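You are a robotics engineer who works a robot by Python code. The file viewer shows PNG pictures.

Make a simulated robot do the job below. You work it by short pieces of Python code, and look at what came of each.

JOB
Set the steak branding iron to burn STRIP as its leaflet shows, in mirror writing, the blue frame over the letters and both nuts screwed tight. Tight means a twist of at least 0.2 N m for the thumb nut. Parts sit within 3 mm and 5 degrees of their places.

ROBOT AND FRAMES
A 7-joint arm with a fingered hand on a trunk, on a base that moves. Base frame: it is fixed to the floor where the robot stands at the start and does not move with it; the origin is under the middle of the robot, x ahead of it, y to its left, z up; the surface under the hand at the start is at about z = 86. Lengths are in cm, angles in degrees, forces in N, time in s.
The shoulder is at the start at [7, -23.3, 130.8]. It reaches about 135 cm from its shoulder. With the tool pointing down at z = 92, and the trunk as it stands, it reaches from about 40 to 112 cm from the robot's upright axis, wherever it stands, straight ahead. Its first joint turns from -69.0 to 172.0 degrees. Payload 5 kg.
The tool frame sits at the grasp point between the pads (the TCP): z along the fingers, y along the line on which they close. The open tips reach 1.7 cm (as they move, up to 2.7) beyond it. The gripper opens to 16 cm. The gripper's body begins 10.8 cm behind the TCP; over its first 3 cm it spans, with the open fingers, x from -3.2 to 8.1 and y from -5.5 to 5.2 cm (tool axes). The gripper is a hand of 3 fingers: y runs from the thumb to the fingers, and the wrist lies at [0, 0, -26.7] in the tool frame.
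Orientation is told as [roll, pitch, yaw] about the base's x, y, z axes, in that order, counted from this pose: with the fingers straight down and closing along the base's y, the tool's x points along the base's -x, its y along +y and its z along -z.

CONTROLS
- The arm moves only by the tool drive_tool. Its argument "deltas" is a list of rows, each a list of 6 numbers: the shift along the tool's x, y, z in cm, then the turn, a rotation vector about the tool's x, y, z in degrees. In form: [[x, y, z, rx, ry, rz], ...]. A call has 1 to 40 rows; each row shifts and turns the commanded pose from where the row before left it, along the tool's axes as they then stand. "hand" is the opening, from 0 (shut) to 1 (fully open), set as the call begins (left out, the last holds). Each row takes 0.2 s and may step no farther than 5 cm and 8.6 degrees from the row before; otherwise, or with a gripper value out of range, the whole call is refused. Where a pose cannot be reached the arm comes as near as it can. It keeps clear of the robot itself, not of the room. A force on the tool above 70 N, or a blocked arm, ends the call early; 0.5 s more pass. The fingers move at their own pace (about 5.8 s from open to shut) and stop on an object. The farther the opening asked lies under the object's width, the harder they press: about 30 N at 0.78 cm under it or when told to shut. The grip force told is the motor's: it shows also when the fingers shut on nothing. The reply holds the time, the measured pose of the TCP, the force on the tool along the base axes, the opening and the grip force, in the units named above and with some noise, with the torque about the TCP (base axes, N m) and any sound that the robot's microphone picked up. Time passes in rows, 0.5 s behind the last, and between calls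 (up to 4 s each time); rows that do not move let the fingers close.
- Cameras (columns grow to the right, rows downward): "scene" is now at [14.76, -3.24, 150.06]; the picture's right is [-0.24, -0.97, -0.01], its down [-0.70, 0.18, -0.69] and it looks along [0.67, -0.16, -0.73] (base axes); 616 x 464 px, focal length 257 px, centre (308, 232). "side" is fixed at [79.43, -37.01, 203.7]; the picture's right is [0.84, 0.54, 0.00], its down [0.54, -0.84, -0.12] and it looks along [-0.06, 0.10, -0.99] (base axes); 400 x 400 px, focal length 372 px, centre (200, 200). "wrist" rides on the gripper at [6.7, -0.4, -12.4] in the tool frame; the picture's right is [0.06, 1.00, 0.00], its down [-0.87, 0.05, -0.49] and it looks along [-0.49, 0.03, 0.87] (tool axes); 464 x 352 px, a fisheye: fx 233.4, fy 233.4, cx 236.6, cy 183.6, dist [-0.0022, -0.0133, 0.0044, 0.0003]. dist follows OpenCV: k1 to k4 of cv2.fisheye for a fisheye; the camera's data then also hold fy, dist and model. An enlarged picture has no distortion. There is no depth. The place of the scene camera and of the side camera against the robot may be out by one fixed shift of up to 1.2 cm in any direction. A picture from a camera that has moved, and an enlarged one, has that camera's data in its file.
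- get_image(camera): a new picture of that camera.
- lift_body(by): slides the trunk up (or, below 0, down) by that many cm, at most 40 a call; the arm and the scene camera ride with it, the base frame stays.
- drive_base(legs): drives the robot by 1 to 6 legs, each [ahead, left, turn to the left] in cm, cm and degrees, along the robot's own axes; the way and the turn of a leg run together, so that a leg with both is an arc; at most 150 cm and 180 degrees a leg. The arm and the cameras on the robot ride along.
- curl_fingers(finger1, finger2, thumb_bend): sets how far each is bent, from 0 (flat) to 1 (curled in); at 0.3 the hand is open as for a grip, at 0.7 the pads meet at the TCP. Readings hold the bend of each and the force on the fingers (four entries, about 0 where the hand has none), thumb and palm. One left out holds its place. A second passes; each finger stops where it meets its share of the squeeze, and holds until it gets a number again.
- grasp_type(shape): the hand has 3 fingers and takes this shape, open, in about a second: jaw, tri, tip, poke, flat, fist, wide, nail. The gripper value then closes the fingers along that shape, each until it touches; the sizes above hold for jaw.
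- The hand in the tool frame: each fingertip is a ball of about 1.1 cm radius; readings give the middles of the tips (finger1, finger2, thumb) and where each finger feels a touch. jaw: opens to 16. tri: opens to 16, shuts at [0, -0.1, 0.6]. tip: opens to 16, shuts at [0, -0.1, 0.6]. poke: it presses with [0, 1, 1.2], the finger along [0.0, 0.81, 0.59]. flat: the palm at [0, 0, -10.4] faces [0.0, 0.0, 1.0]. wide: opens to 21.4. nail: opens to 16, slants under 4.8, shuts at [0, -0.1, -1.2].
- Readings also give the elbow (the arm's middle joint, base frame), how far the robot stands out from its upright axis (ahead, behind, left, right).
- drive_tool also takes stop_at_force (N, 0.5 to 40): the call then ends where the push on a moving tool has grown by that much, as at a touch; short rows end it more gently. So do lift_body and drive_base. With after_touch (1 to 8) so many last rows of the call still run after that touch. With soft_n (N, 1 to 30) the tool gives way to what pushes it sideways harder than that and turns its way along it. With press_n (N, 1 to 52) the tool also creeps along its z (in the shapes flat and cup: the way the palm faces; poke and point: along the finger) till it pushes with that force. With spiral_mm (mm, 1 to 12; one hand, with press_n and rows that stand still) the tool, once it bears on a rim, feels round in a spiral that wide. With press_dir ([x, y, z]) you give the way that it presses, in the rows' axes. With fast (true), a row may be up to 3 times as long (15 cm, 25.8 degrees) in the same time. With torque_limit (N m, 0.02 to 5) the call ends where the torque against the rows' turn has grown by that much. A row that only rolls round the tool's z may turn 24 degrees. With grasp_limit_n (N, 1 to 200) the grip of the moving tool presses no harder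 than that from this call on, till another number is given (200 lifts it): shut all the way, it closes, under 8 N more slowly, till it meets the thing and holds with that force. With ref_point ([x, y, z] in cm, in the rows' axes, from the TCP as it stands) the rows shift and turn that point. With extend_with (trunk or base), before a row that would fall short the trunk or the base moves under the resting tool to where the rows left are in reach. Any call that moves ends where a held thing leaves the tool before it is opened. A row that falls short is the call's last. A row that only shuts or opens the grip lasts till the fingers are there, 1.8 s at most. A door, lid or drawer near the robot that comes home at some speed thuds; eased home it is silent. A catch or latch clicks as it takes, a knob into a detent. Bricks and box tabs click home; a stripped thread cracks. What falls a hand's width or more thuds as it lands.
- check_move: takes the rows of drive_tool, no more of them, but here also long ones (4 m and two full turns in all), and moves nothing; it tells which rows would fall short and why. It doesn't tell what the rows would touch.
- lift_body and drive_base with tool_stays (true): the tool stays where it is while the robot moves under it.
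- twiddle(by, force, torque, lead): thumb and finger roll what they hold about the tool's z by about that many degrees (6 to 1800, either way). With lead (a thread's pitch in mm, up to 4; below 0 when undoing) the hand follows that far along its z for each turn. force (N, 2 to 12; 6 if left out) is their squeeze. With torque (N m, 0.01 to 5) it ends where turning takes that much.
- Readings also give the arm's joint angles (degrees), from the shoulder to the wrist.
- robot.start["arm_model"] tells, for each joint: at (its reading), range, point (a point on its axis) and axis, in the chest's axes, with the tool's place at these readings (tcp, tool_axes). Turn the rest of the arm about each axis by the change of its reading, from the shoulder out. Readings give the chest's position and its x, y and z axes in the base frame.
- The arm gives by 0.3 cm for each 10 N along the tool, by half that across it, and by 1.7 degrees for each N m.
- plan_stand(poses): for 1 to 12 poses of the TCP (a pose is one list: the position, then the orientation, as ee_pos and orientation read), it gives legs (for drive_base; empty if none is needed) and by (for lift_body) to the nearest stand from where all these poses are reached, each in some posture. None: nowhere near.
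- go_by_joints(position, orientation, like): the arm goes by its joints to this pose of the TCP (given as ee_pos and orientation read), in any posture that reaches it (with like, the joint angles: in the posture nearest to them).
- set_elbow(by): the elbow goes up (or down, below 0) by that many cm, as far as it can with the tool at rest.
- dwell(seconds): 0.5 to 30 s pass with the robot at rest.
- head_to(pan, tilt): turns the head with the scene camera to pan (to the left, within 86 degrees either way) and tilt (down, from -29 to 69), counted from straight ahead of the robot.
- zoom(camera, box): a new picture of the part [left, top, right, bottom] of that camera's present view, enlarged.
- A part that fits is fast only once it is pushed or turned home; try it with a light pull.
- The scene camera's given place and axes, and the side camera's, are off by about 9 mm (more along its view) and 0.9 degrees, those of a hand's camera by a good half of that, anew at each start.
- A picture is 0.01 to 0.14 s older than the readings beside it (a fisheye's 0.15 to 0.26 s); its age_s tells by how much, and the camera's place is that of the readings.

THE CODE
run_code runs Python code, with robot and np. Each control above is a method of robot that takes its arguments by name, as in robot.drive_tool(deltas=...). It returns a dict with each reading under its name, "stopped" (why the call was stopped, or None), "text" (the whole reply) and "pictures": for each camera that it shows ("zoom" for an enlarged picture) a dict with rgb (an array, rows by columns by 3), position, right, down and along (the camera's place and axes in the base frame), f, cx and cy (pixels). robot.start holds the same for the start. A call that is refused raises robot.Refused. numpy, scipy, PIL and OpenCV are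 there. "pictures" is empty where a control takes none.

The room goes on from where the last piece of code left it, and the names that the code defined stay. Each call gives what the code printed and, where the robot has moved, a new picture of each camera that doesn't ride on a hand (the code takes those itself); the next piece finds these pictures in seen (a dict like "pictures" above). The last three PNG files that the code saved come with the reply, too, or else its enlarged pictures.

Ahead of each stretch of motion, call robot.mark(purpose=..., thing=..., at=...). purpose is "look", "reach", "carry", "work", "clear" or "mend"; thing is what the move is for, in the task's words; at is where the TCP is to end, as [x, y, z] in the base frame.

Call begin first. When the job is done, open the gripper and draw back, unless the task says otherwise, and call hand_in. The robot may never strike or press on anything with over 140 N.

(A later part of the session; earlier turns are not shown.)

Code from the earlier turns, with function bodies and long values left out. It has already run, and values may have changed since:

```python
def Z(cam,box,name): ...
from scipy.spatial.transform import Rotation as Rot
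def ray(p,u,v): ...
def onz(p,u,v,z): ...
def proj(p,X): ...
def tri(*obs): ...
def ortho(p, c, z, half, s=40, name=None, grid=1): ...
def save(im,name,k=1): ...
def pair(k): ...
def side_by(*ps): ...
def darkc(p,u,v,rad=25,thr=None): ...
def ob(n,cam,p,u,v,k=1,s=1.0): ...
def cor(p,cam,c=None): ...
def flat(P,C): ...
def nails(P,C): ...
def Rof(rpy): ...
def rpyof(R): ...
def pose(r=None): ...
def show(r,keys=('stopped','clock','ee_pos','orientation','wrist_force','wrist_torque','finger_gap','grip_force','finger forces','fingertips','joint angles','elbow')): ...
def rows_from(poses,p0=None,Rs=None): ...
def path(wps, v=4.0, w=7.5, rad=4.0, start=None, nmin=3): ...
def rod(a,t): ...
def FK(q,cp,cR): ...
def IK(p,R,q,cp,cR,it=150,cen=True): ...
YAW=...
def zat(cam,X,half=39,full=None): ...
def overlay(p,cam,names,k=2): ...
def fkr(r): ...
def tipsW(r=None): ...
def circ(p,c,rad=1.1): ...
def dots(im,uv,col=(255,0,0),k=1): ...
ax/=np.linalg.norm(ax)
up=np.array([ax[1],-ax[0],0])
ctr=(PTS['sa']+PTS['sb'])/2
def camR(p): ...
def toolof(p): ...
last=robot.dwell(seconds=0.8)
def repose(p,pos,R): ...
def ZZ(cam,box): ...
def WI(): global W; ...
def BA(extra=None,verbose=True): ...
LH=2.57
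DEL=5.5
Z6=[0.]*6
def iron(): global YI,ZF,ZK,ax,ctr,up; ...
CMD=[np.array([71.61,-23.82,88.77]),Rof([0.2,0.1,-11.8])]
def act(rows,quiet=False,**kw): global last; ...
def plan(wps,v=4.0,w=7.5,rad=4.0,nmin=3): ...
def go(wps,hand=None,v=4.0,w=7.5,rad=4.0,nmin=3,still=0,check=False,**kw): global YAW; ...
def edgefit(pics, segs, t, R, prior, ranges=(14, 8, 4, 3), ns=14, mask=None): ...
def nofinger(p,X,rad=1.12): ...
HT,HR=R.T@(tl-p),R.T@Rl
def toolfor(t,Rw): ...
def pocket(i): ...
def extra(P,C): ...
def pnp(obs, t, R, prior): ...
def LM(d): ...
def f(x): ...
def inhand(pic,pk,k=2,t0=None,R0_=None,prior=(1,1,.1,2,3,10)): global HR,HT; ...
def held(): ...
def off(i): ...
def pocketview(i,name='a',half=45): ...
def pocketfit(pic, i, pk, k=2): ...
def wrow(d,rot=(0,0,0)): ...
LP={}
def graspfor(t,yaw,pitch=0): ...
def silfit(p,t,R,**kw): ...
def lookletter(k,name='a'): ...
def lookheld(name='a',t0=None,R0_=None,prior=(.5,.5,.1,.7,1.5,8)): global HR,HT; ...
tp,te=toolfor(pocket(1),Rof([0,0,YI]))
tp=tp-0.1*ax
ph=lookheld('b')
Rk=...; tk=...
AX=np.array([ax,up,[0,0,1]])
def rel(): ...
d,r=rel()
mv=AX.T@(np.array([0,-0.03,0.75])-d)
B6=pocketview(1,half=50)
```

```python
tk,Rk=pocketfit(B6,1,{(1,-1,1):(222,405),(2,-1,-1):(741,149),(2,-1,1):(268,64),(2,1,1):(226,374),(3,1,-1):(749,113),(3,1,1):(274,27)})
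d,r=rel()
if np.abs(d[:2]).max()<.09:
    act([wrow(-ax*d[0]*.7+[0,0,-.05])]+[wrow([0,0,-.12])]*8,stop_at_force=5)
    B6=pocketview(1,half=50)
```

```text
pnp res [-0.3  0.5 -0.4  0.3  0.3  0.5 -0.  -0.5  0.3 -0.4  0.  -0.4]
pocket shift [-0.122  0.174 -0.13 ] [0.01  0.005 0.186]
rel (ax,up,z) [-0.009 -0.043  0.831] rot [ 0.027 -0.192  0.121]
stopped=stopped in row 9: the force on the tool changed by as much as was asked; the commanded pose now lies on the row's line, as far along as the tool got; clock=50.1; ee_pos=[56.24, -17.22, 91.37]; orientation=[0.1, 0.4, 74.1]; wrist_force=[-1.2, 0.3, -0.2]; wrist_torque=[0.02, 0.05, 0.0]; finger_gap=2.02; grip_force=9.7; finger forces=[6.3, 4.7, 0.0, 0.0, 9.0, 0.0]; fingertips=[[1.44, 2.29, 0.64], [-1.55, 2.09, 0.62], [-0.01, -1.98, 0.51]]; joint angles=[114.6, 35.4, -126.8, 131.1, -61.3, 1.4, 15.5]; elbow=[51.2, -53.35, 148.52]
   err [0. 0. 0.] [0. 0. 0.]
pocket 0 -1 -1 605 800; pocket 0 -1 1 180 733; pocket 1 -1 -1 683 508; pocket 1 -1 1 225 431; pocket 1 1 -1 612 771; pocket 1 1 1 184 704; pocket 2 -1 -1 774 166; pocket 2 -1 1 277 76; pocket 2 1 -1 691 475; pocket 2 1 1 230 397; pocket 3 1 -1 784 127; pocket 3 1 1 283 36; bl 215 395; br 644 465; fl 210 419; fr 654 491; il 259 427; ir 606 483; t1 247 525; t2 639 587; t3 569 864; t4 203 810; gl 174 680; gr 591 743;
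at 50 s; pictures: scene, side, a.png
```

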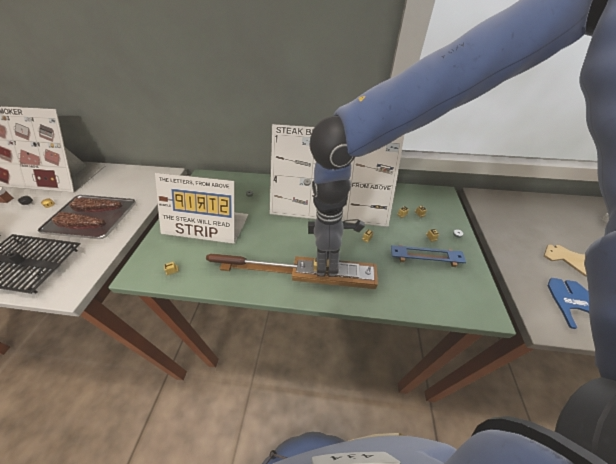

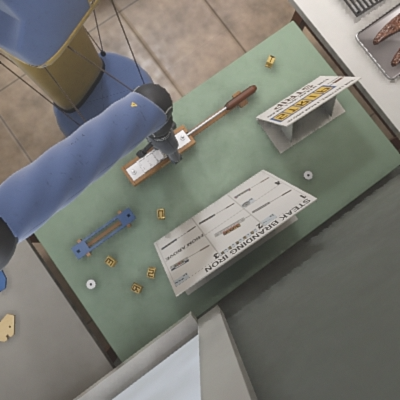

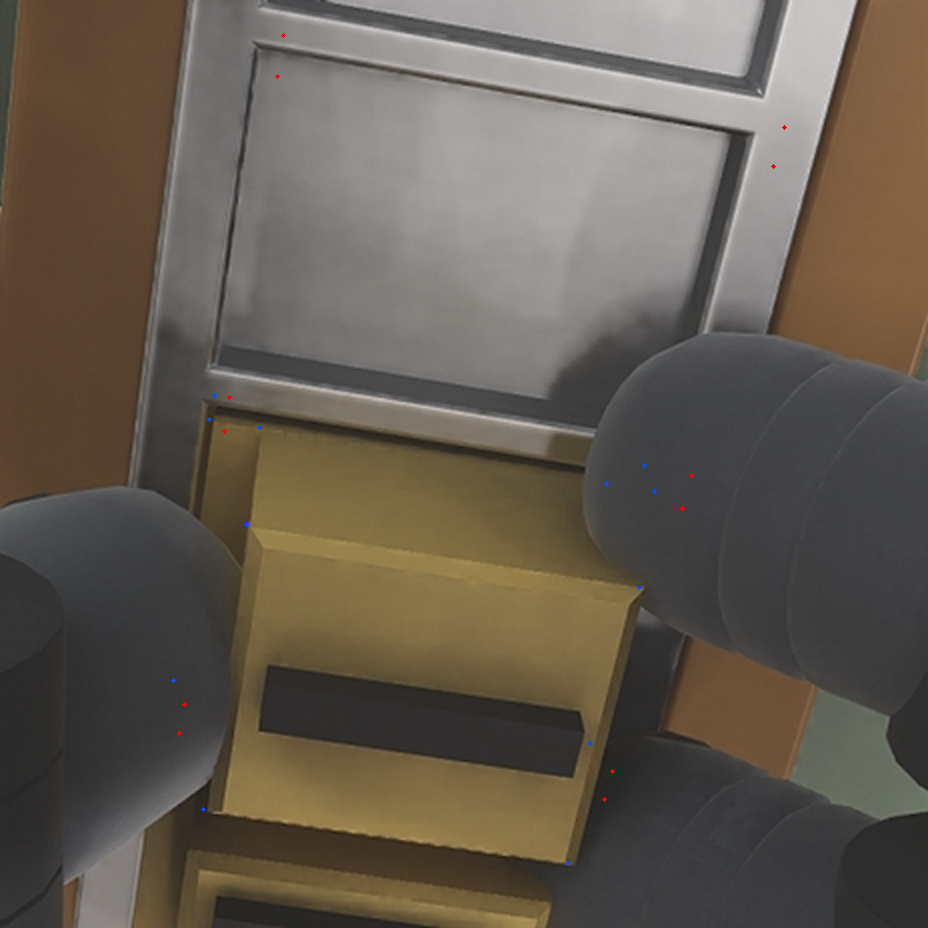

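```python
robot.mark(purpose='clear',thing='letter I',at=[float(x) for x in CMD[0]+[0,0,7]])
act([Z6],hand=4.2/16)
def graspfor(t,yaw,pitch=0):
    e=[0,pitch,yaw+DEL];R=Rof(e);return t+[0,0,LH-.55]+R@np.array([0.0,-0.08,-.55]),e
g,e=graspfor(*LP['R'])
robot.mark(purpose='reach',thing='letter R',at=[float(x) for x in g])
go([(CMD[0]+[0,0,7],[0,0,YAW]),(np.array([63,-52,99]),[0,0,-50]),(g+[0,0,8],e),(g+[0,0,3.0],e)],still=2,rad=3.5,check=True)
pl=lookletter('R')
save(side_by(zat('side',ctr,34),zat('scene',ctr,45)),'b')
```

```text
stopped=None; clock=51.3; ee_pos=[56.26, -17.2, 91.34]; orientation=[0.1, 0.4, 74.1]; wrist_force=[0.2, 0.2, -0.7]; wrist_torque=[-0.01, 0.01, 0.01]; finger_gap=4.09; grip_force=0.0; finger forces=[0.0, 0.0, 0.0, 0.1, 0.0, 0.0]; fingertips=[[1.52, 3.2, 0.72], [-1.53, 3.18, 0.68], [-0.01, -3.4, 0.54]]; joint angles=[114.6, 35.4, -126.8, 131.1, -61.3, 1.3, 15.6]; elbow=[51.18, -53.16, 148.25]
   err [ 0.02  0.02 -0.03] [0. 0. 0.]
stopped=None; clock=57.2; ee_pos=[71.66, -57.84, 91.82]; orientation=[0.1, -0.2, -79.1]; wrist_force=[-0.2, -0.2, -0.4]; wrist_torque=[-0.01, 0.01, 0.03]; finger_gap=4.12; grip_force=0.0; finger forces=[0.0, 0.1, 0.0, 0.0, 0.1, 0.1]; fingertips=[[1.52, 3.2, 0.72], [-1.53, 3.18, 0.68], [-0.01, -3.4, 0.54]]; joint angles=[117.3, 62.6, -132.1, 97.8, -71.2, 9.2, 111.3]; elbow=[33.58, -71.76, 141.26]
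   err [-0.191 -0.271  0.069] [-0.177 -0.137 -0.35 ]
sil n 157 inl 132 [ 71.954 -57.714  86.105] [  0.009  -0.017 -84.129]
in tool [0.081 0.306 3.695] [0.1   0.178 5.029] tips in letter [[1.7, 2.75, -5.0], [-1.34, 3.0, -5.04], [-0.41, -3.69, -5.17]]
at 57 s; pictures: scene, side, a.png, b.png
```

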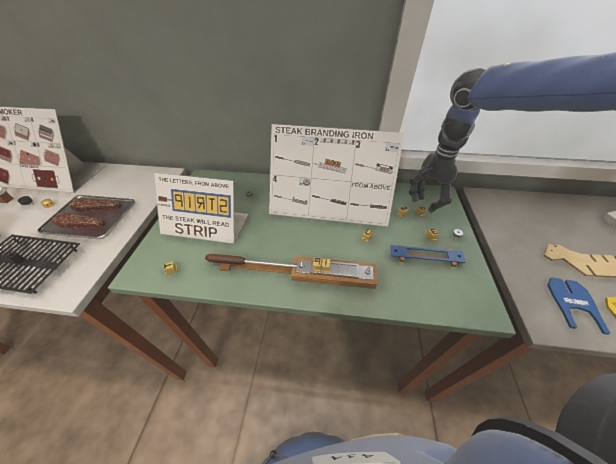

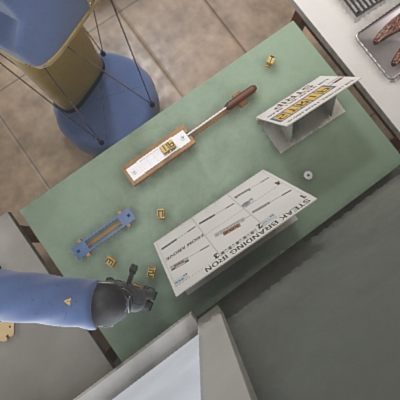

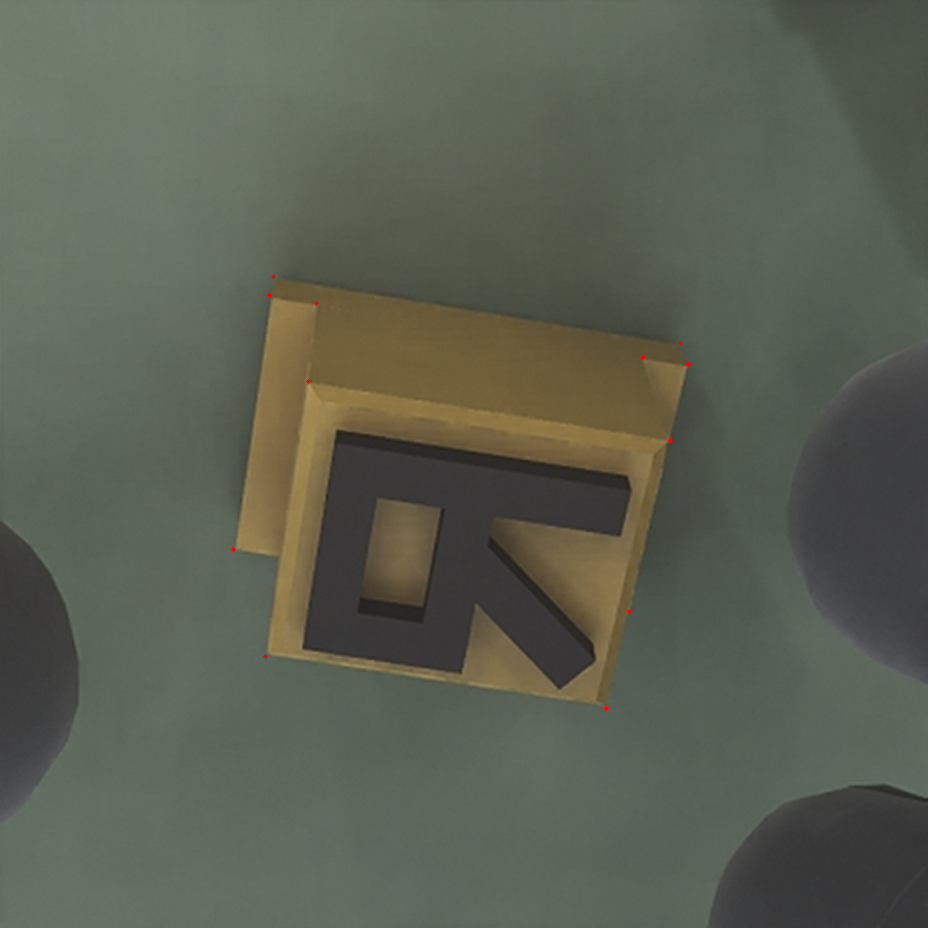

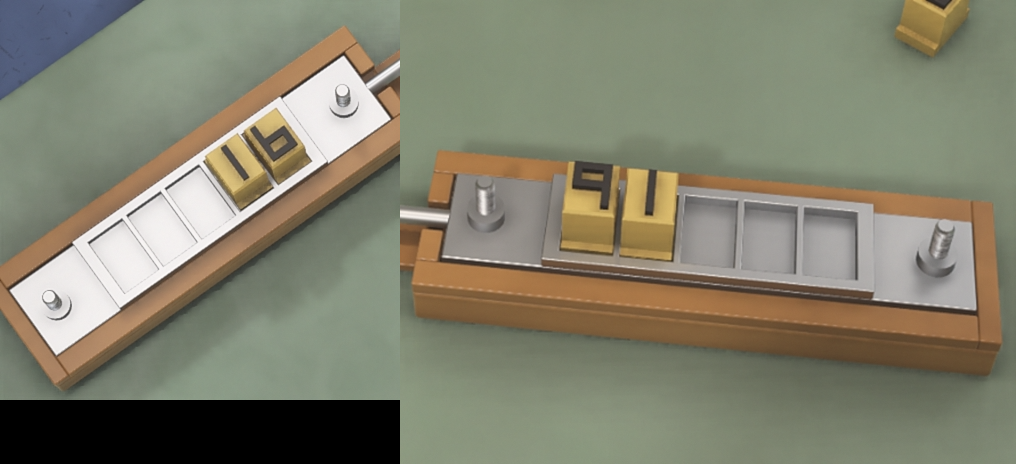

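```python
def intool(k):
    pp,RR=pose();return RR.T@(LP[k][0]+[0,0,LH-.55]-pp)-[0.01,0.08,0.57]
def descend(k):
    d=intool(k)
    act([list(d*[.5,.5,.15])+[0,0,0],list(d*[.5,.5,.35])+[0,0,0],list(d*[0,0,.35])+[0,0,0],list(d*[0,0,.15])+[0,0,0],Z6,Z6])
    lookletter(k);return intool(k)
def grip(k,**kw):
    act([Z6]*7,hand=0.,grasp_limit_n=10);print(last.get('touch'))
    return lookheld('b',t0=LP[k][0],R0_=Rof([0,0,LP[k][1]]),**kw)
d=descend('R');print(d)
if abs(d[0])<.1 and abs(d[1])<.25 and abs(d[2])<.2: ph=grip('R')
```

```text
stopped=None; clock=58.5; ee_pos=[71.88, -57.39, 88.74]; orientation=[0.0, -0.2, -79.1]; wrist_force=[-0.2, 0.6, 0.8]; wrist_torque=[0.0, -0.02, 0.0]; finger_gap=4.12; grip_force=0.0; finger forces=[0.1, 0.1, 0.0, 0.0, 0.0, 0.0]; fingertips=[[1.52, 3.2, 0.72], [-1.53, 3.18, 0.68], [-0.01, -3.4, 0.54]]; joint angles=[111.2, 63.2, -127.3, 96.9, -71.0, 6.6, 110.8]; elbow=[33.77, -72.39, 138.69]
   err [-0.179  0.065  0.115] [-0.196 -0.038 -0.35 ]
sil n 136 inl 136 [ 71.975 -57.527  86.082] [  0.004  -0.009 -84.273]
in tool [-0.15   0.067  0.638] [0.006 0.191 5.173] tips in letter [[1.94, 2.97, -1.93], [-1.09, 3.22, -1.98], [-0.17, -3.47, -2.12]]
[-0.16  -0.013  0.068]
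at 59 s; pictures: scene, side, a.png
```

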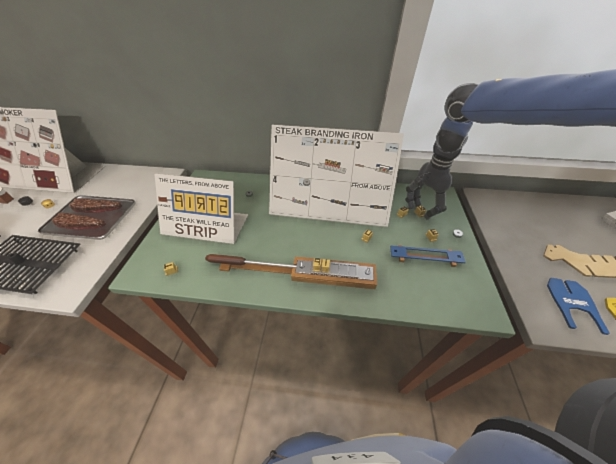

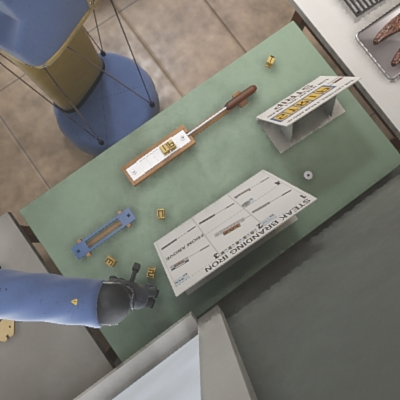

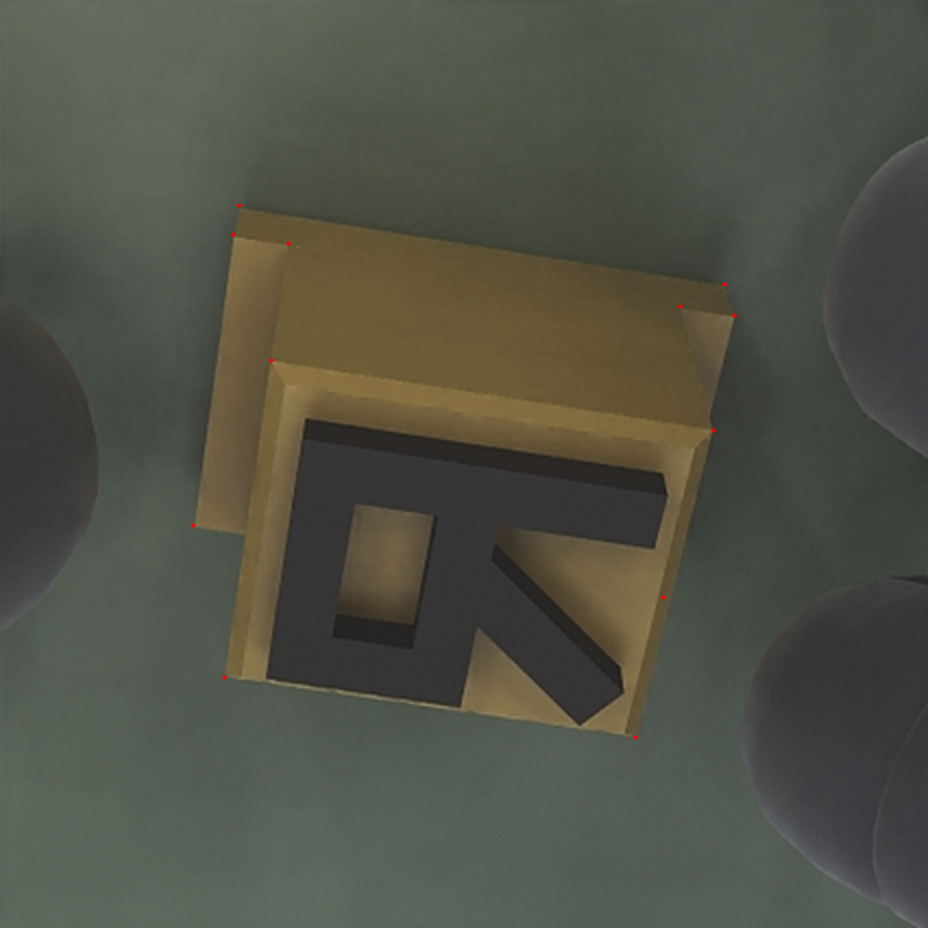

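```python
def grip(k,d=(0,0,0),**kw):
    act([list(d)+[0,0,0]]+[Z6]*10,hand=0.,grasp_limit_n=10);print(last.get('touch'))
    return lookheld('b',t0=LP[k][0],R0_=Rof([0,0,LP[k][1]]),**kw)
ph=grip('R',[-0.17,0,0.04])
```

```text
stopped=None; clock=60.8; ee_pos=[72.02, -57.76, 88.73]; orientation=[0.1, -0.2, -79.1]; wrist_force=[-0.4, 1.1, 0.4]; wrist_torque=[0.04, 0.01, 0.03]; finger_gap=1.98; grip_force=7.3; finger forces=[4.1, 3.6, 0.0, 0.0, 7.8, 0.0]; fingertips=[[1.43, 2.13, 0.64], [-1.5, 2.07, 0.58], [-0.01, -2.17, 0.49]]; joint angles=[111.1, 63.3, -127.3, 96.6, -70.9, 6.6, 110.6]; elbow=[33.77, -72.39, 138.69]
   err [-0.072 -0.138  0.145] [-0.177 -0.137 -0.35 ]
[[0.94, 1.5, 0.72], [-1.18, 1.39, 0.62], [-0.15, -1.27, 0.51]]
sil n 24 inl 24 [ 72.078 -57.422  86.135] [ -0.287  -0.008 -84.377]
in hand [0.33  0.116 2.594] [0.396 0.2   5.277] tips [[1.29, 1.89, -1.96], [-1.64, 2.1, -2.03], [-0.54, -2.26, -2.09]]
at 61 s; pictures: scene, side, b.png
```

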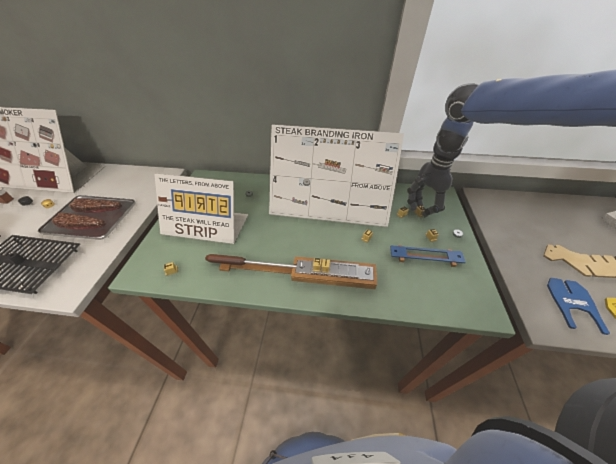

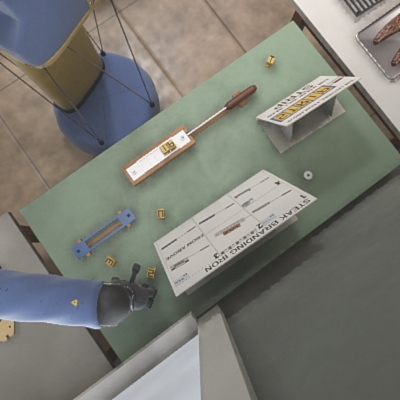

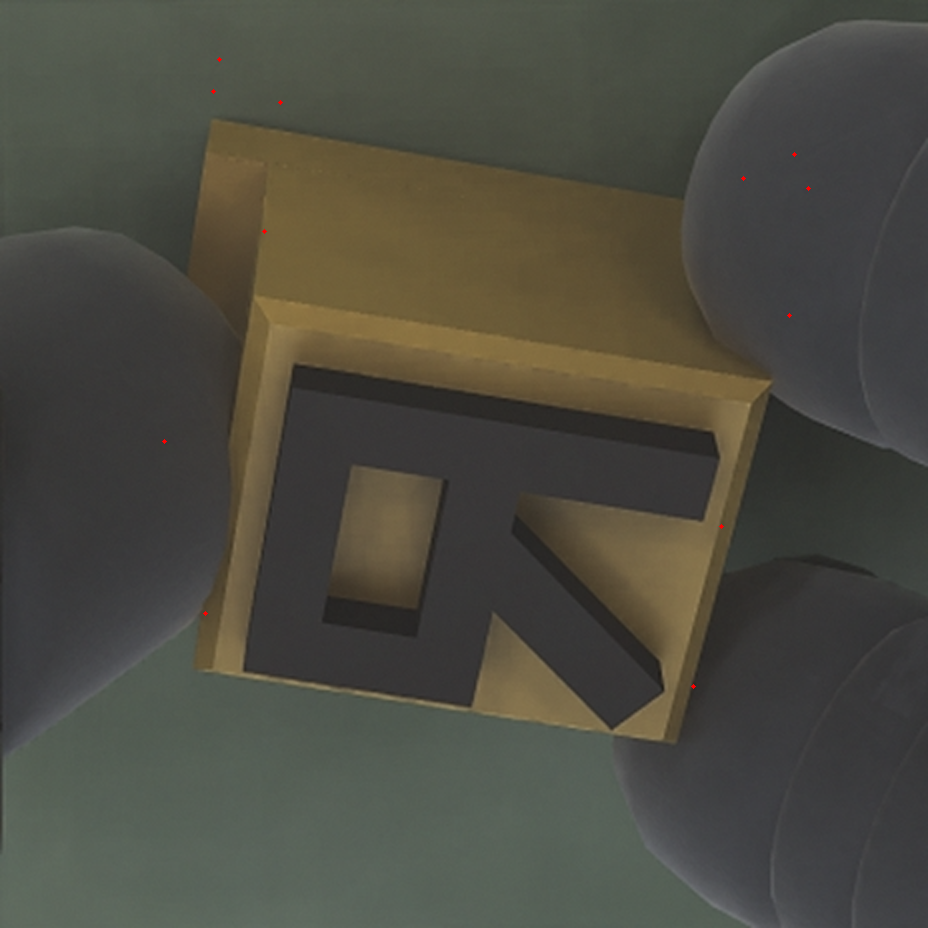

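```python
HR0=Rot.from_rotvec(np.radians([0,0,5.2])).as_matrix()
inhand(ph,dict(bl=(212,119),fl=(207,152),il=(270,163),t1=(255,294),t2=(774,379),t3=(676,743),t4=(195,668)),t0=np.array([0,.05,2.6]),R0_=HR0,prior=(1,1,.15,1,2,10))
BIAS=-0.07*ax+0.15*up
tp,te=toolfor(pocket(2),Rof([0,0,YI+.1]));print(tp,te)
robot.mark(purpose='carry',thing='letter R',at=[float(x) for x in tp])
tp=tp+BIAS
go([(CMD[0]+[0,0,8],[0,0,YAW]),(np.array([63,-52,99]),[0,0,-50]),(tp-0.5*ax+[0,0,7.5],te),(tp+[0,0,1.35],te)],still=2,rad=3.5,check=True)
ph=lookheld('b');off(2);B6=pocketview(2,half=50)
```

```text
pnp res [ 0.   0.2 -0.5 -0.3  0.7 -0.2  0.2 -0.2 -0.6  0.2  0.3 -0.1 -0.2  0.4]
letter [ 72.107 -57.79   86.135] [ -0.321  -0.657 -84.842] in hand [-0.037  0.076  2.595] [ 0.464 -0.446  5.743]
[ 55.164 -19.468  91.477] [ 0.486  0.422 74.459]
stopped=None; clock=66.5; ee_pos=[55.44, -19.62, 92.92]; orientation=[0.4, 0.5, 74.2]; wrist_force=[0.7, -0.4, -2.0]; wrist_torque=[0.01, -0.01, 0.0]; finger_gap=2.02; grip_force=10.2; finger forces=[5.1, 5.6, 0.0, 0.0, 9.8, 0.0]; fingertips=[[1.43, 2.13, 0.64], [-1.5, 2.07, 0.58], [-0.01, -2.17, 0.49]]; joint angles=[112.7, 40.7, -122.0, 132.9, -67.0, 1.7, 13.5]; elbow=[49.09, -57.6, 146.05]
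   err [ 0.161 -0.032  0.093] [-0.098 -0.061 -0.259]
sil n 76 inl 62 [ 55.37  -19.569  90.375] [-0.351 -0.07  67.374]
in hand [-0.053  0.063  2.546] [ 0.724 -0.572  6.825] tips [[1.7, 1.85, -1.95], [-1.22, 2.14, -1.98], [-0.25, -2.25, -2.03]]
letter-pocket (ax,up,z) [-0.026  0.327  1.493] [-0.351 -0.07  -1.241]
pocket 1 -1 -1 613 758; pocket 1 -1 1 224 696; pocket 1 1 1 190 916; pocket 2 -1 -1 684 486; pocket 2 -1 1 268 416; pocket 2 1 -1 620 731; pocket 2 1 1 228 669; pocket 3 -1 -1 765 173; pocket 3 -1 1 318 91; pocket 3 1 -1 691 456; pocket 3 1 1 272 384; pocket 4 1 -1 774 138; pocket 4 1 1 323 54; bl 230 444; br 652 524; fl 226 468; fr 662 550; il 275 477; ir 615 541; t1 264 575; t2 650 645; t3 572 916; t4 213 856; gl 182 725; gr 593 796;
at 67 s; pictures: scene, side, b.png, a.png
```

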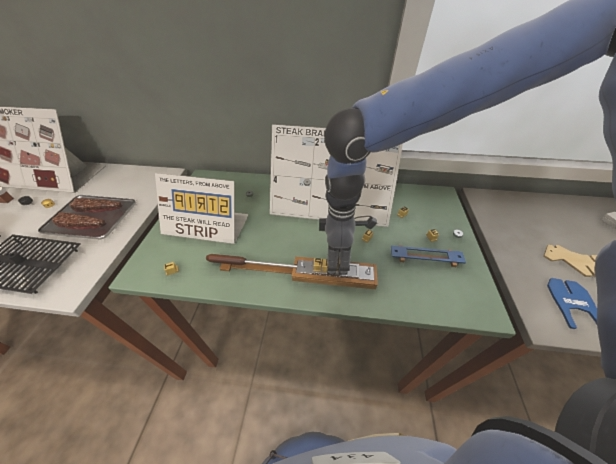

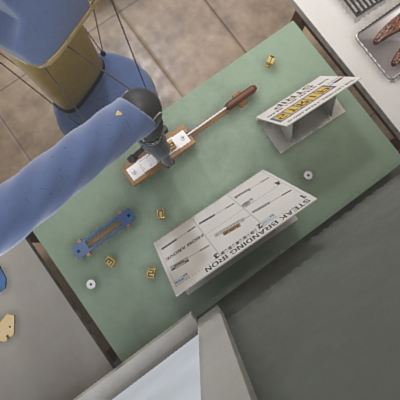

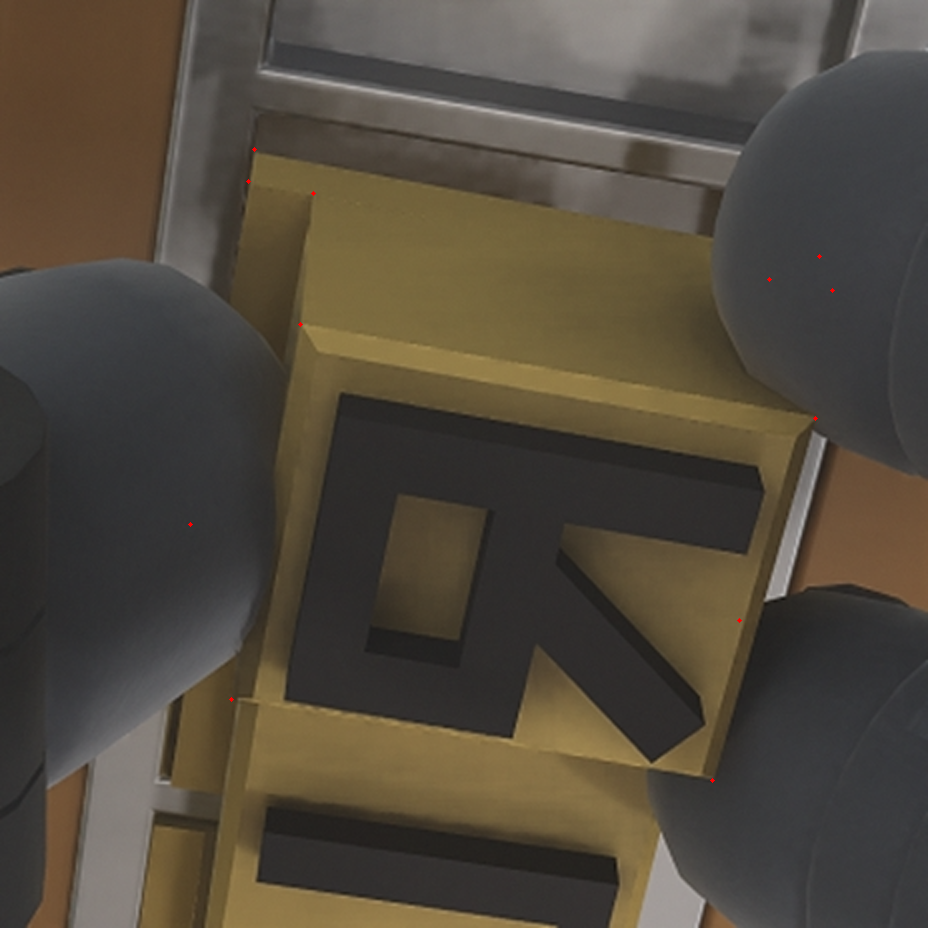

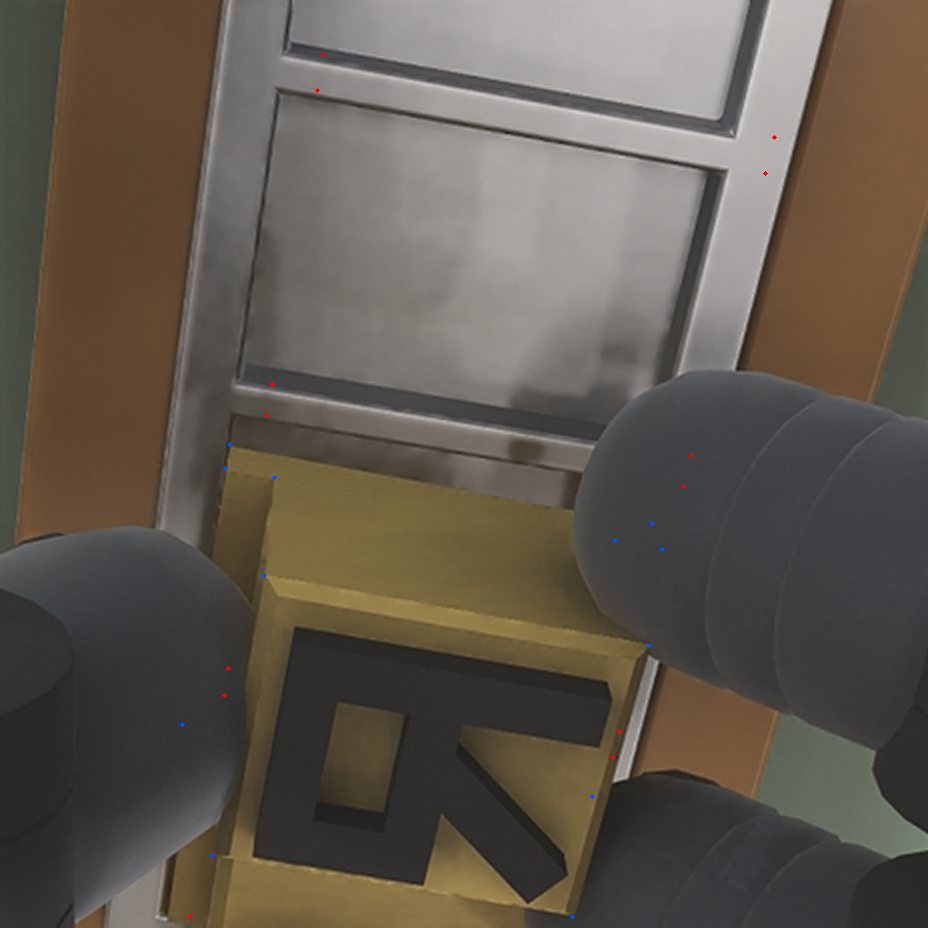

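```python
inhand(ph,dict(bl=(255,151),fl=(250,184),il=(313,194),t1=(301,324),t2=(816,419),t3=(713,778),t4=(234,696)),t0=HT,R0_=HR,prior=(1,1,.15,1,2,10))
tk,Rk=pocketfit(B6,2,{(2,-1,1):(231,413),(3,-1,-1):(728,170),(3,-1,1):(277,88),(3,1,1):(236,383),(4,1,-1):(735,136),(4,1,1):(283,52)})
d,r=rel()
def torim(d,r,zz=.78):
    mv=AX.T@(np.array([0,-0.03,zz])-d)
    act([wrow(mv*[.7,.7,.3],-r*.5),wrow(mv*[.3,.3,.4],-r*.5),wrow(mv*[0,0,.3]),Z6,Z6])
torim(d,r*[.5,.5,1])
B6=pocketview(2,half=50)
```

```text
pnp res [-0.  -0.1 -0.2 -0.7  0.9  0.3  0.5  0.2 -0.5 -0.8 -0.4  0.1 -0.3  1.1]
letter [ 55.375 -19.544  90.315] [-0.443 -0.206 67.394] in hand [-0.078  0.065  2.605] [ 0.825 -0.702  6.807]
pnp res [-0.1  0.5 -0.6  0.3  0.4  0.3 -0.3 -0.3  0.4 -0.5  0.1 -0.1]
pocket shift [0.03  0.289 0.018] [0.025 0.02  0.062]
rel (ax,up,z) [-0.031  0.033  1.415] rot [ 0.035 -0.518 -1.284]
stopped=None; clock=67.6; ee_pos=[55.3, -19.33, 91.97]; orientation=[0.5, 0.6, 75.3]; wrist_force=[-0.6, 0.9, -1.3]; wrist_torque=[0.0, -0.02, -0.01]; finger_gap=2.04; grip_force=9.5; finger forces=[5.2, 5.5, 0.0, 0.0, 9.6, 0.0]; fingertips=[[1.43, 2.13, 0.64], [-1.5, 2.07, 0.58], [-0.01, -2.17, 0.49]]; joint angles=[112.0, 40.3, -122.2, 132.5, -66.8, 1.2, 12.4]; elbow=[49.54, -57.08, 145.91]
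   err [ 0.07   0.207 -0.221] [-0.15  -0.201 -0.443]
pocket 1 -1 -1 583 789; pocket 1 -1 1 173 717; pocket 2 -1 -1 663 505; pocket 2 -1 1 223 422; pocket 2 1 -1 591 761; pocket 2 1 1 178 689; pocket 3 -1 -1 756 174; pocket 3 -1 1 281 76; pocket 3 1 -1 672 473; pocket 3 1 1 229 388; pocket 4 1 -1 766 136; pocket 4 1 1 288 37; bl 215 450; br 635 529; fl 211 474; fr 645 555; il 260 483; ir 598 546; t1 250 580; t2 633 649; t3 556 919; t4 199 859; gl 168 729; gr 576 800;
at 68 s; pictures: scene, side, a.png
```

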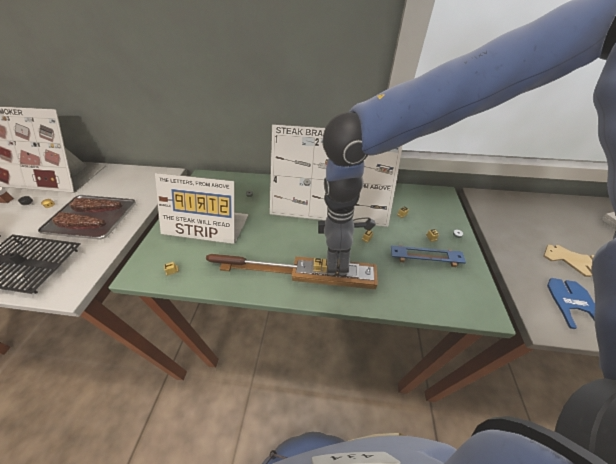

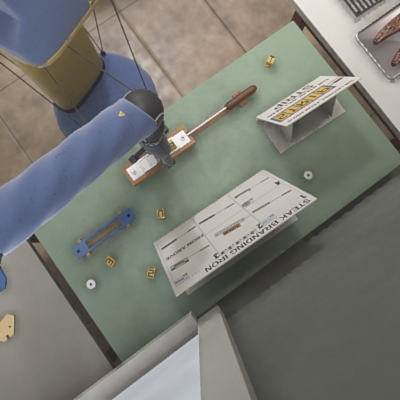

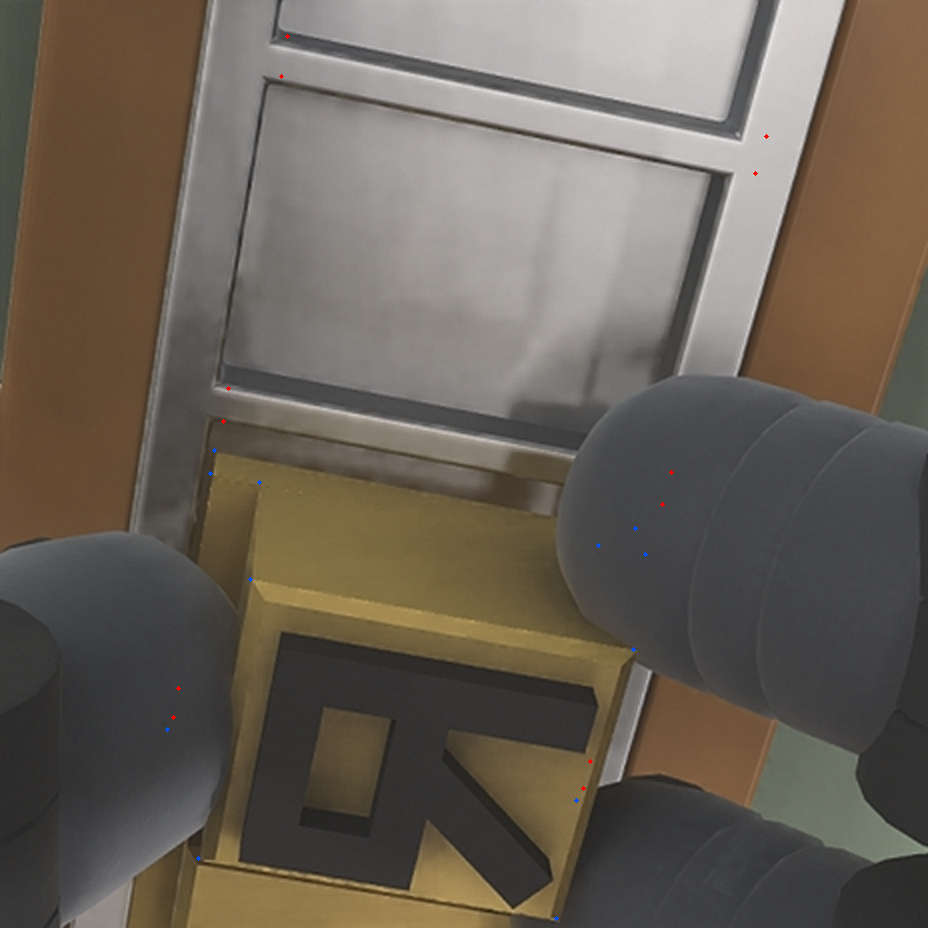

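```python
tk,Rk=pocketfit(B6,2,{(2,-1,1):(211,419),(3,-1,-1):(733,174),(3,-1,1):(265,77),(3,1,1):(217,386),(4,1,-1):(742,139),(4,1,1):(272,40)})
d,r=rel()
act([wrow(-ax*d[0]-up*(d[1]+.02)),Z6,Z6])
B6=pocketview(2,half=50)
```

```text
pnp res [-0.4 -0.2 -0.1  0.2  0.5  0.9 -0.7 -0.2  0.5 -0.8  0.1  0.1]
pocket shift [ 0.072  0.101 -0.252] [ 0.021 -0.028  0.024]
rel (ax,up,z) [ 0.14  -0.02   0.736] rot [-0.075 -0.375 -0.147]
stopped=None; clock=68.3; ee_pos=[55.09, -19.74, 92.03]; orientation=[0.4, 0.6, 75.3]; wrist_force=[0.3, -0.1, -1.6]; wrist_torque=[0.01, 0.0, -0.01]; finger_gap=2.04; grip_force=9.7; finger forces=[5.1, 5.6, 0.0, 0.0, 9.7, 0.0]; fingertips=[[1.43, 2.13, 0.64], [-1.5, 2.07, 0.58], [-0.01, -2.17, 0.49]]; joint angles=[112.0, 40.5, -122.2, 132.7, -66.9, 1.1, 12.3]; elbow=[49.46, -57.37, 145.7]
   err [-0.088 -0.073 -0.161] [-0.175 -0.297 -0.442]
pocket 1 -1 -1 586 789; pocket 1 -1 1 180 718; pocket 2 -1 -1 664 510; pocket 2 -1 1 228 429; pocket 2 1 -1 594 761; pocket 2 1 1 184 690; pocket 3 -1 -1 754 187; pocket 3 -1 1 284 92; pocket 3 1 -1 672 479; pocket 3 1 1 233 396; pocket 4 1 -1 764 150; pocket 4 1 1 290 54; bl 234 403; br 657 483; fl 230 427; fr 668 508; il 279 436; ir 620 500; t1 269 534; t2 656 604; t3 578 875; t4 218 815; gl 186 685; gr 598 756;
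at 68 s; pictures: scene, side, a.png
```

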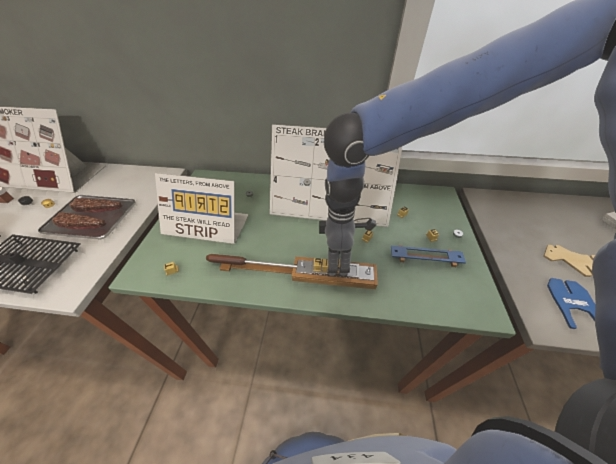

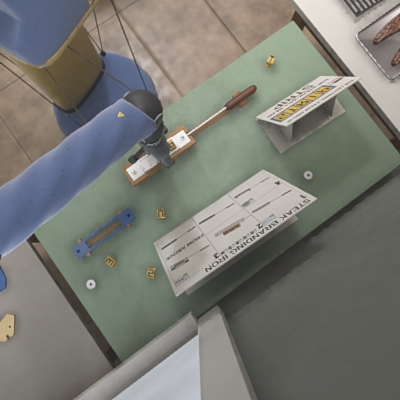

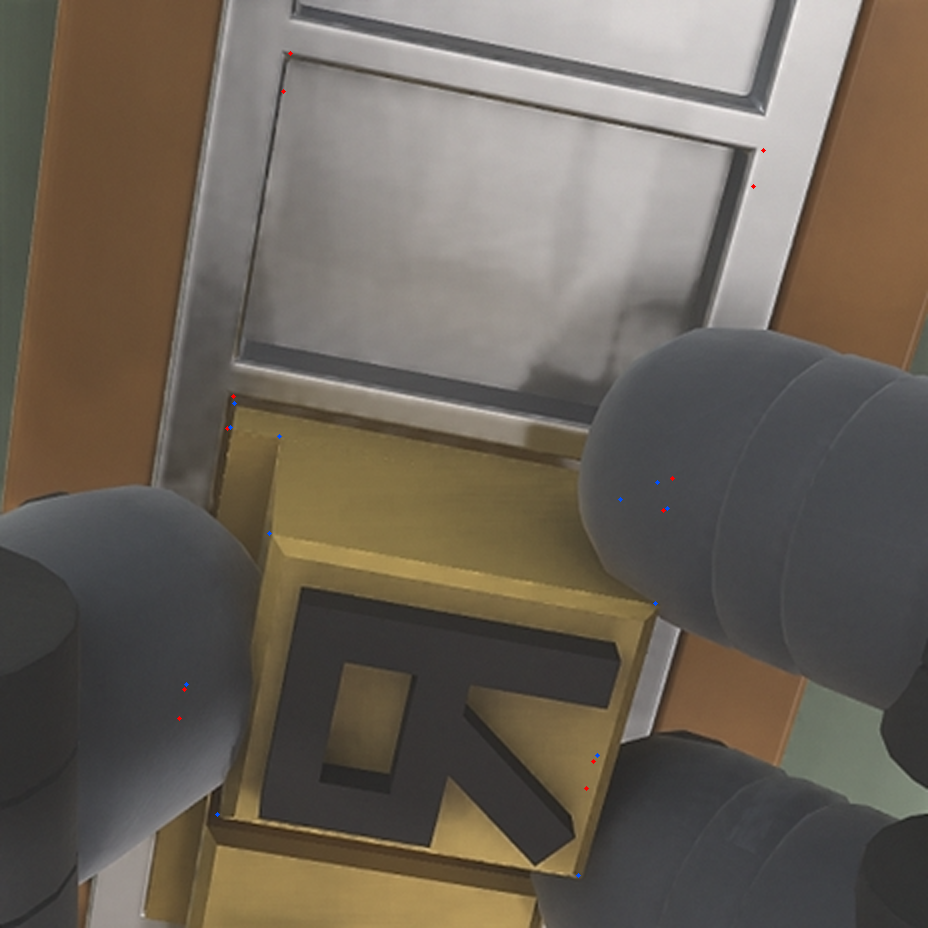

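```python
tk,Rk=pocketfit(B6,2,{(2,-1,1):(229,393),(3,-1,-1):(756,148),(3,-1,1):(283,51),(3,1,1):(235,361),(4,1,-1):(764,114),(4,1,1):(290,16)})
d,r=rel()
if np.abs(d[:2]).max()<.07:
    act([wrow([0,0,-.12])]*8,stop_at_force=5)
    B6=pocketview(2,half=50)
```

```text
pnp res [-0.3  0.3 -0.6  0.5  0.6  1.2 -0.6 -0.2  0.5 -1.   0.3 -0.7]
pocket shift [-0.238  0.038 -0.116] [0.046 0.018 0.052]
rel (ax,up,z) [-0.008  0.002  0.659] rot [-0.067 -0.511 -0.173]
stopped=stopped in row 8: the force on the tool changed by as much as was asked; the commanded pose now lies on the row's line, as far along as the tool got; clock=70.5; ee_pos=[55.32, -19.72, 91.28]; orientation=[0.5, 0.6, 75.3]; wrist_force=[0.2, -0.5, -1.0]; wrist_torque=[0.02, 0.01, 0.02]; finger_gap=2.06; grip_force=10.0; finger forces=[5.8, 6.1, 0.0, 0.0, 10.3, 0.0]; fingertips=[[1.5, 2.12, 0.67], [-1.5, 2.07, 0.58], [-0.01, -2.07, 0.36]]; joint angles=[111.2, 40.4, -122.3, 132.3, -66.7, 0.5, 12.0]; elbow=[49.56, -57.15, 145.06]
   err [0. 0. 0.] [0. 0. 0.]
pocket 1 -1 -1 610 796; pocket 1 -1 1 185 723; pocket 2 -1 -1 694 507; pocket 2 -1 1 237 422; pocket 2 1 -1 618 768; pocket 2 1 1 190 694; pocket 3 -1 -1 793 169; pocket 3 -1 1 298 69; pocket 3 1 -1 704 474; pocket 3 1 1 243 388; pocket 4 1 -1 804 130; pocket 4 1 1 305 29; bl 220 372; br 645 452; fl 216 396; fr 655 478; il 265 405; ir 608 469; t1 256 503; t2 643 573; t3 565 846; t4 204 785; gl 172 654; gr 585 726;
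at 71 s; pictures: scene, side, a.png
```

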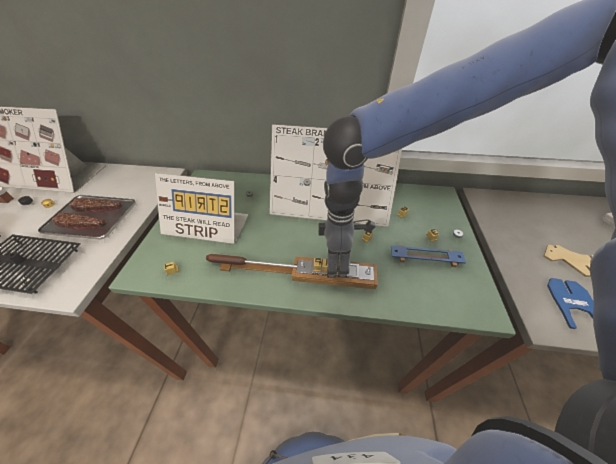

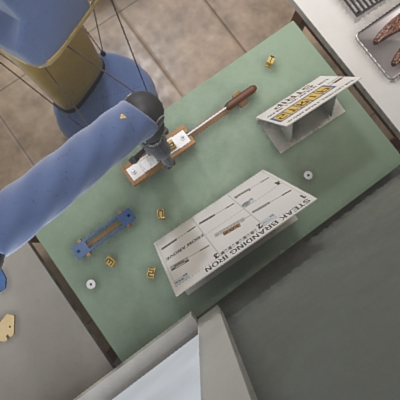

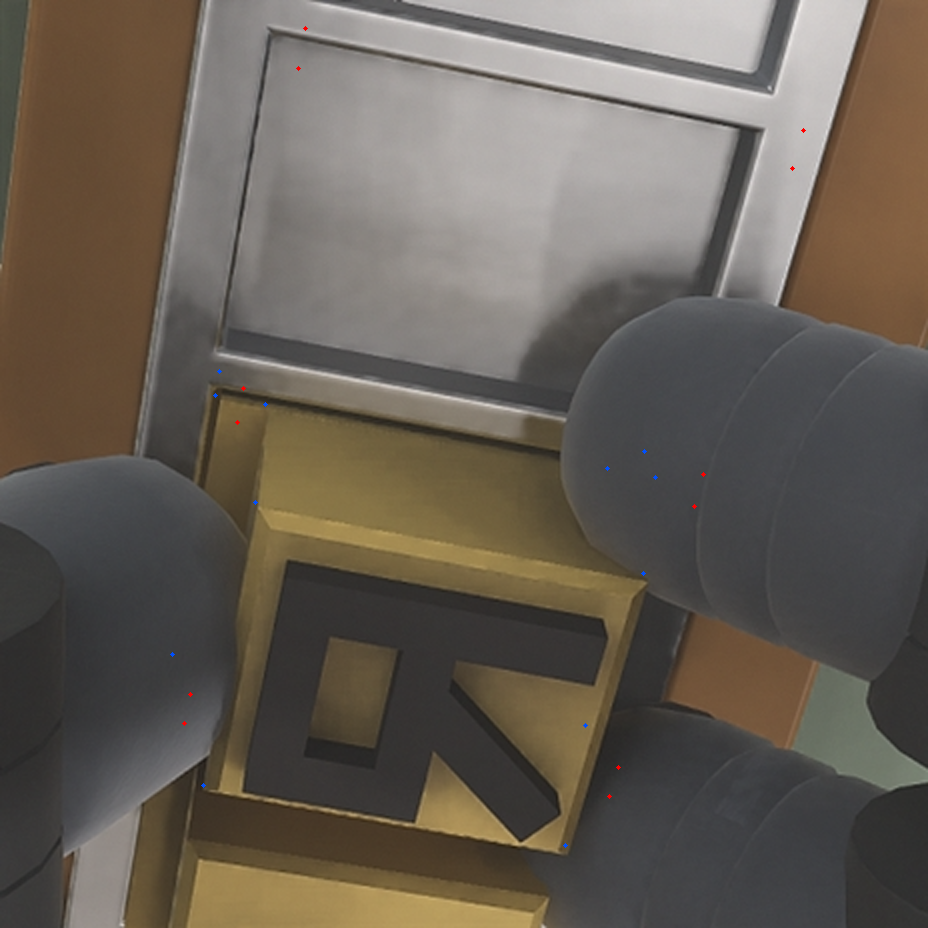

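```python
robot.mark(purpose='clear',thing='letter R',at=[float(x) for x in CMD[0]+[0,0,7]])
act([Z6],hand=4.2/16)
g,e=graspfor(LP['T'][0],LP['T'][1]+360)
robot.mark(purpose='reach',thing='letter T',at=[float(x) for x in g])
YAW=75.3
go([(CMD[0]+[0,0,7],[0,0,YAW]),(g+[0,0,9],e),(g+[0,0,3.0],e)],still=2,rad=3.5,check=True)
pl=lookletter('T')
save(side_by(zat('side',ctr,34),zat('scene',ctr,45)),'b')
```

```text
stopped=None; clock=71.9; ee_pos=[55.35, -19.7, 91.25]; orientation=[0.4, 0.6, 75.3]; wrist_force=[-0.4, 0.7, 0.4]; wrist_torque=[-0.02, -0.01, 0.03]; finger_gap=4.19; grip_force=0.0; finger forces=[0.0, 0.0, 0.0, 0.0, 0.0, 0.0]; fingertips=[[1.53, 3.24, 0.66], [-1.49, 3.11, 0.59], [0.02, -3.32, 0.53]]; joint angles=[111.2, 40.4, -122.3, 132.3, -66.7, 0.4, 12.0]; elbow=[49.58, -57.25, 145.02]
   err [ 0.03  0.02 -0.03] [-0.025 -0.097  0.001]
stopped=None; clock=77.2; ee_pos=[68.38, 26.98, 91.93]; orientation=[0.2, -0.3, -165.4]; wrist_force=[-0.4, -0.5, -0.2]; wrist_torque=[0.04, -0.01, 0.01]; finger_gap=4.24; grip_force=0.0; finger forces=[0.0, 0.1, 0.1, 0.0, 0.0, 0.0]; fingertips=[[1.53, 3.24, 0.66], [-1.49, 3.25, 0.58], [0.02, -3.32, 0.53]]; joint angles=[111.1, -10.3, -120.7, 89.1, -55.8, 21.2, -94.5]; elbow=[58.69, -10.09, 148.62]
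   err [-0.17  -0.078  0.179] [-0.269  0.24   0.117]
sil n 131 inl 128 [68.508 26.889 86.173] [   0.007   -0.012 -170.882]
in tool [0.121 0.107 3.737] [0.208 0.278 5.483] tips in letter [[1.72, 2.97, -5.1], [-1.29, 3.27, -5.2], [-0.41, -3.41, -5.22]]
at 77 s; pictures: scene, side, a.png, b.png
```

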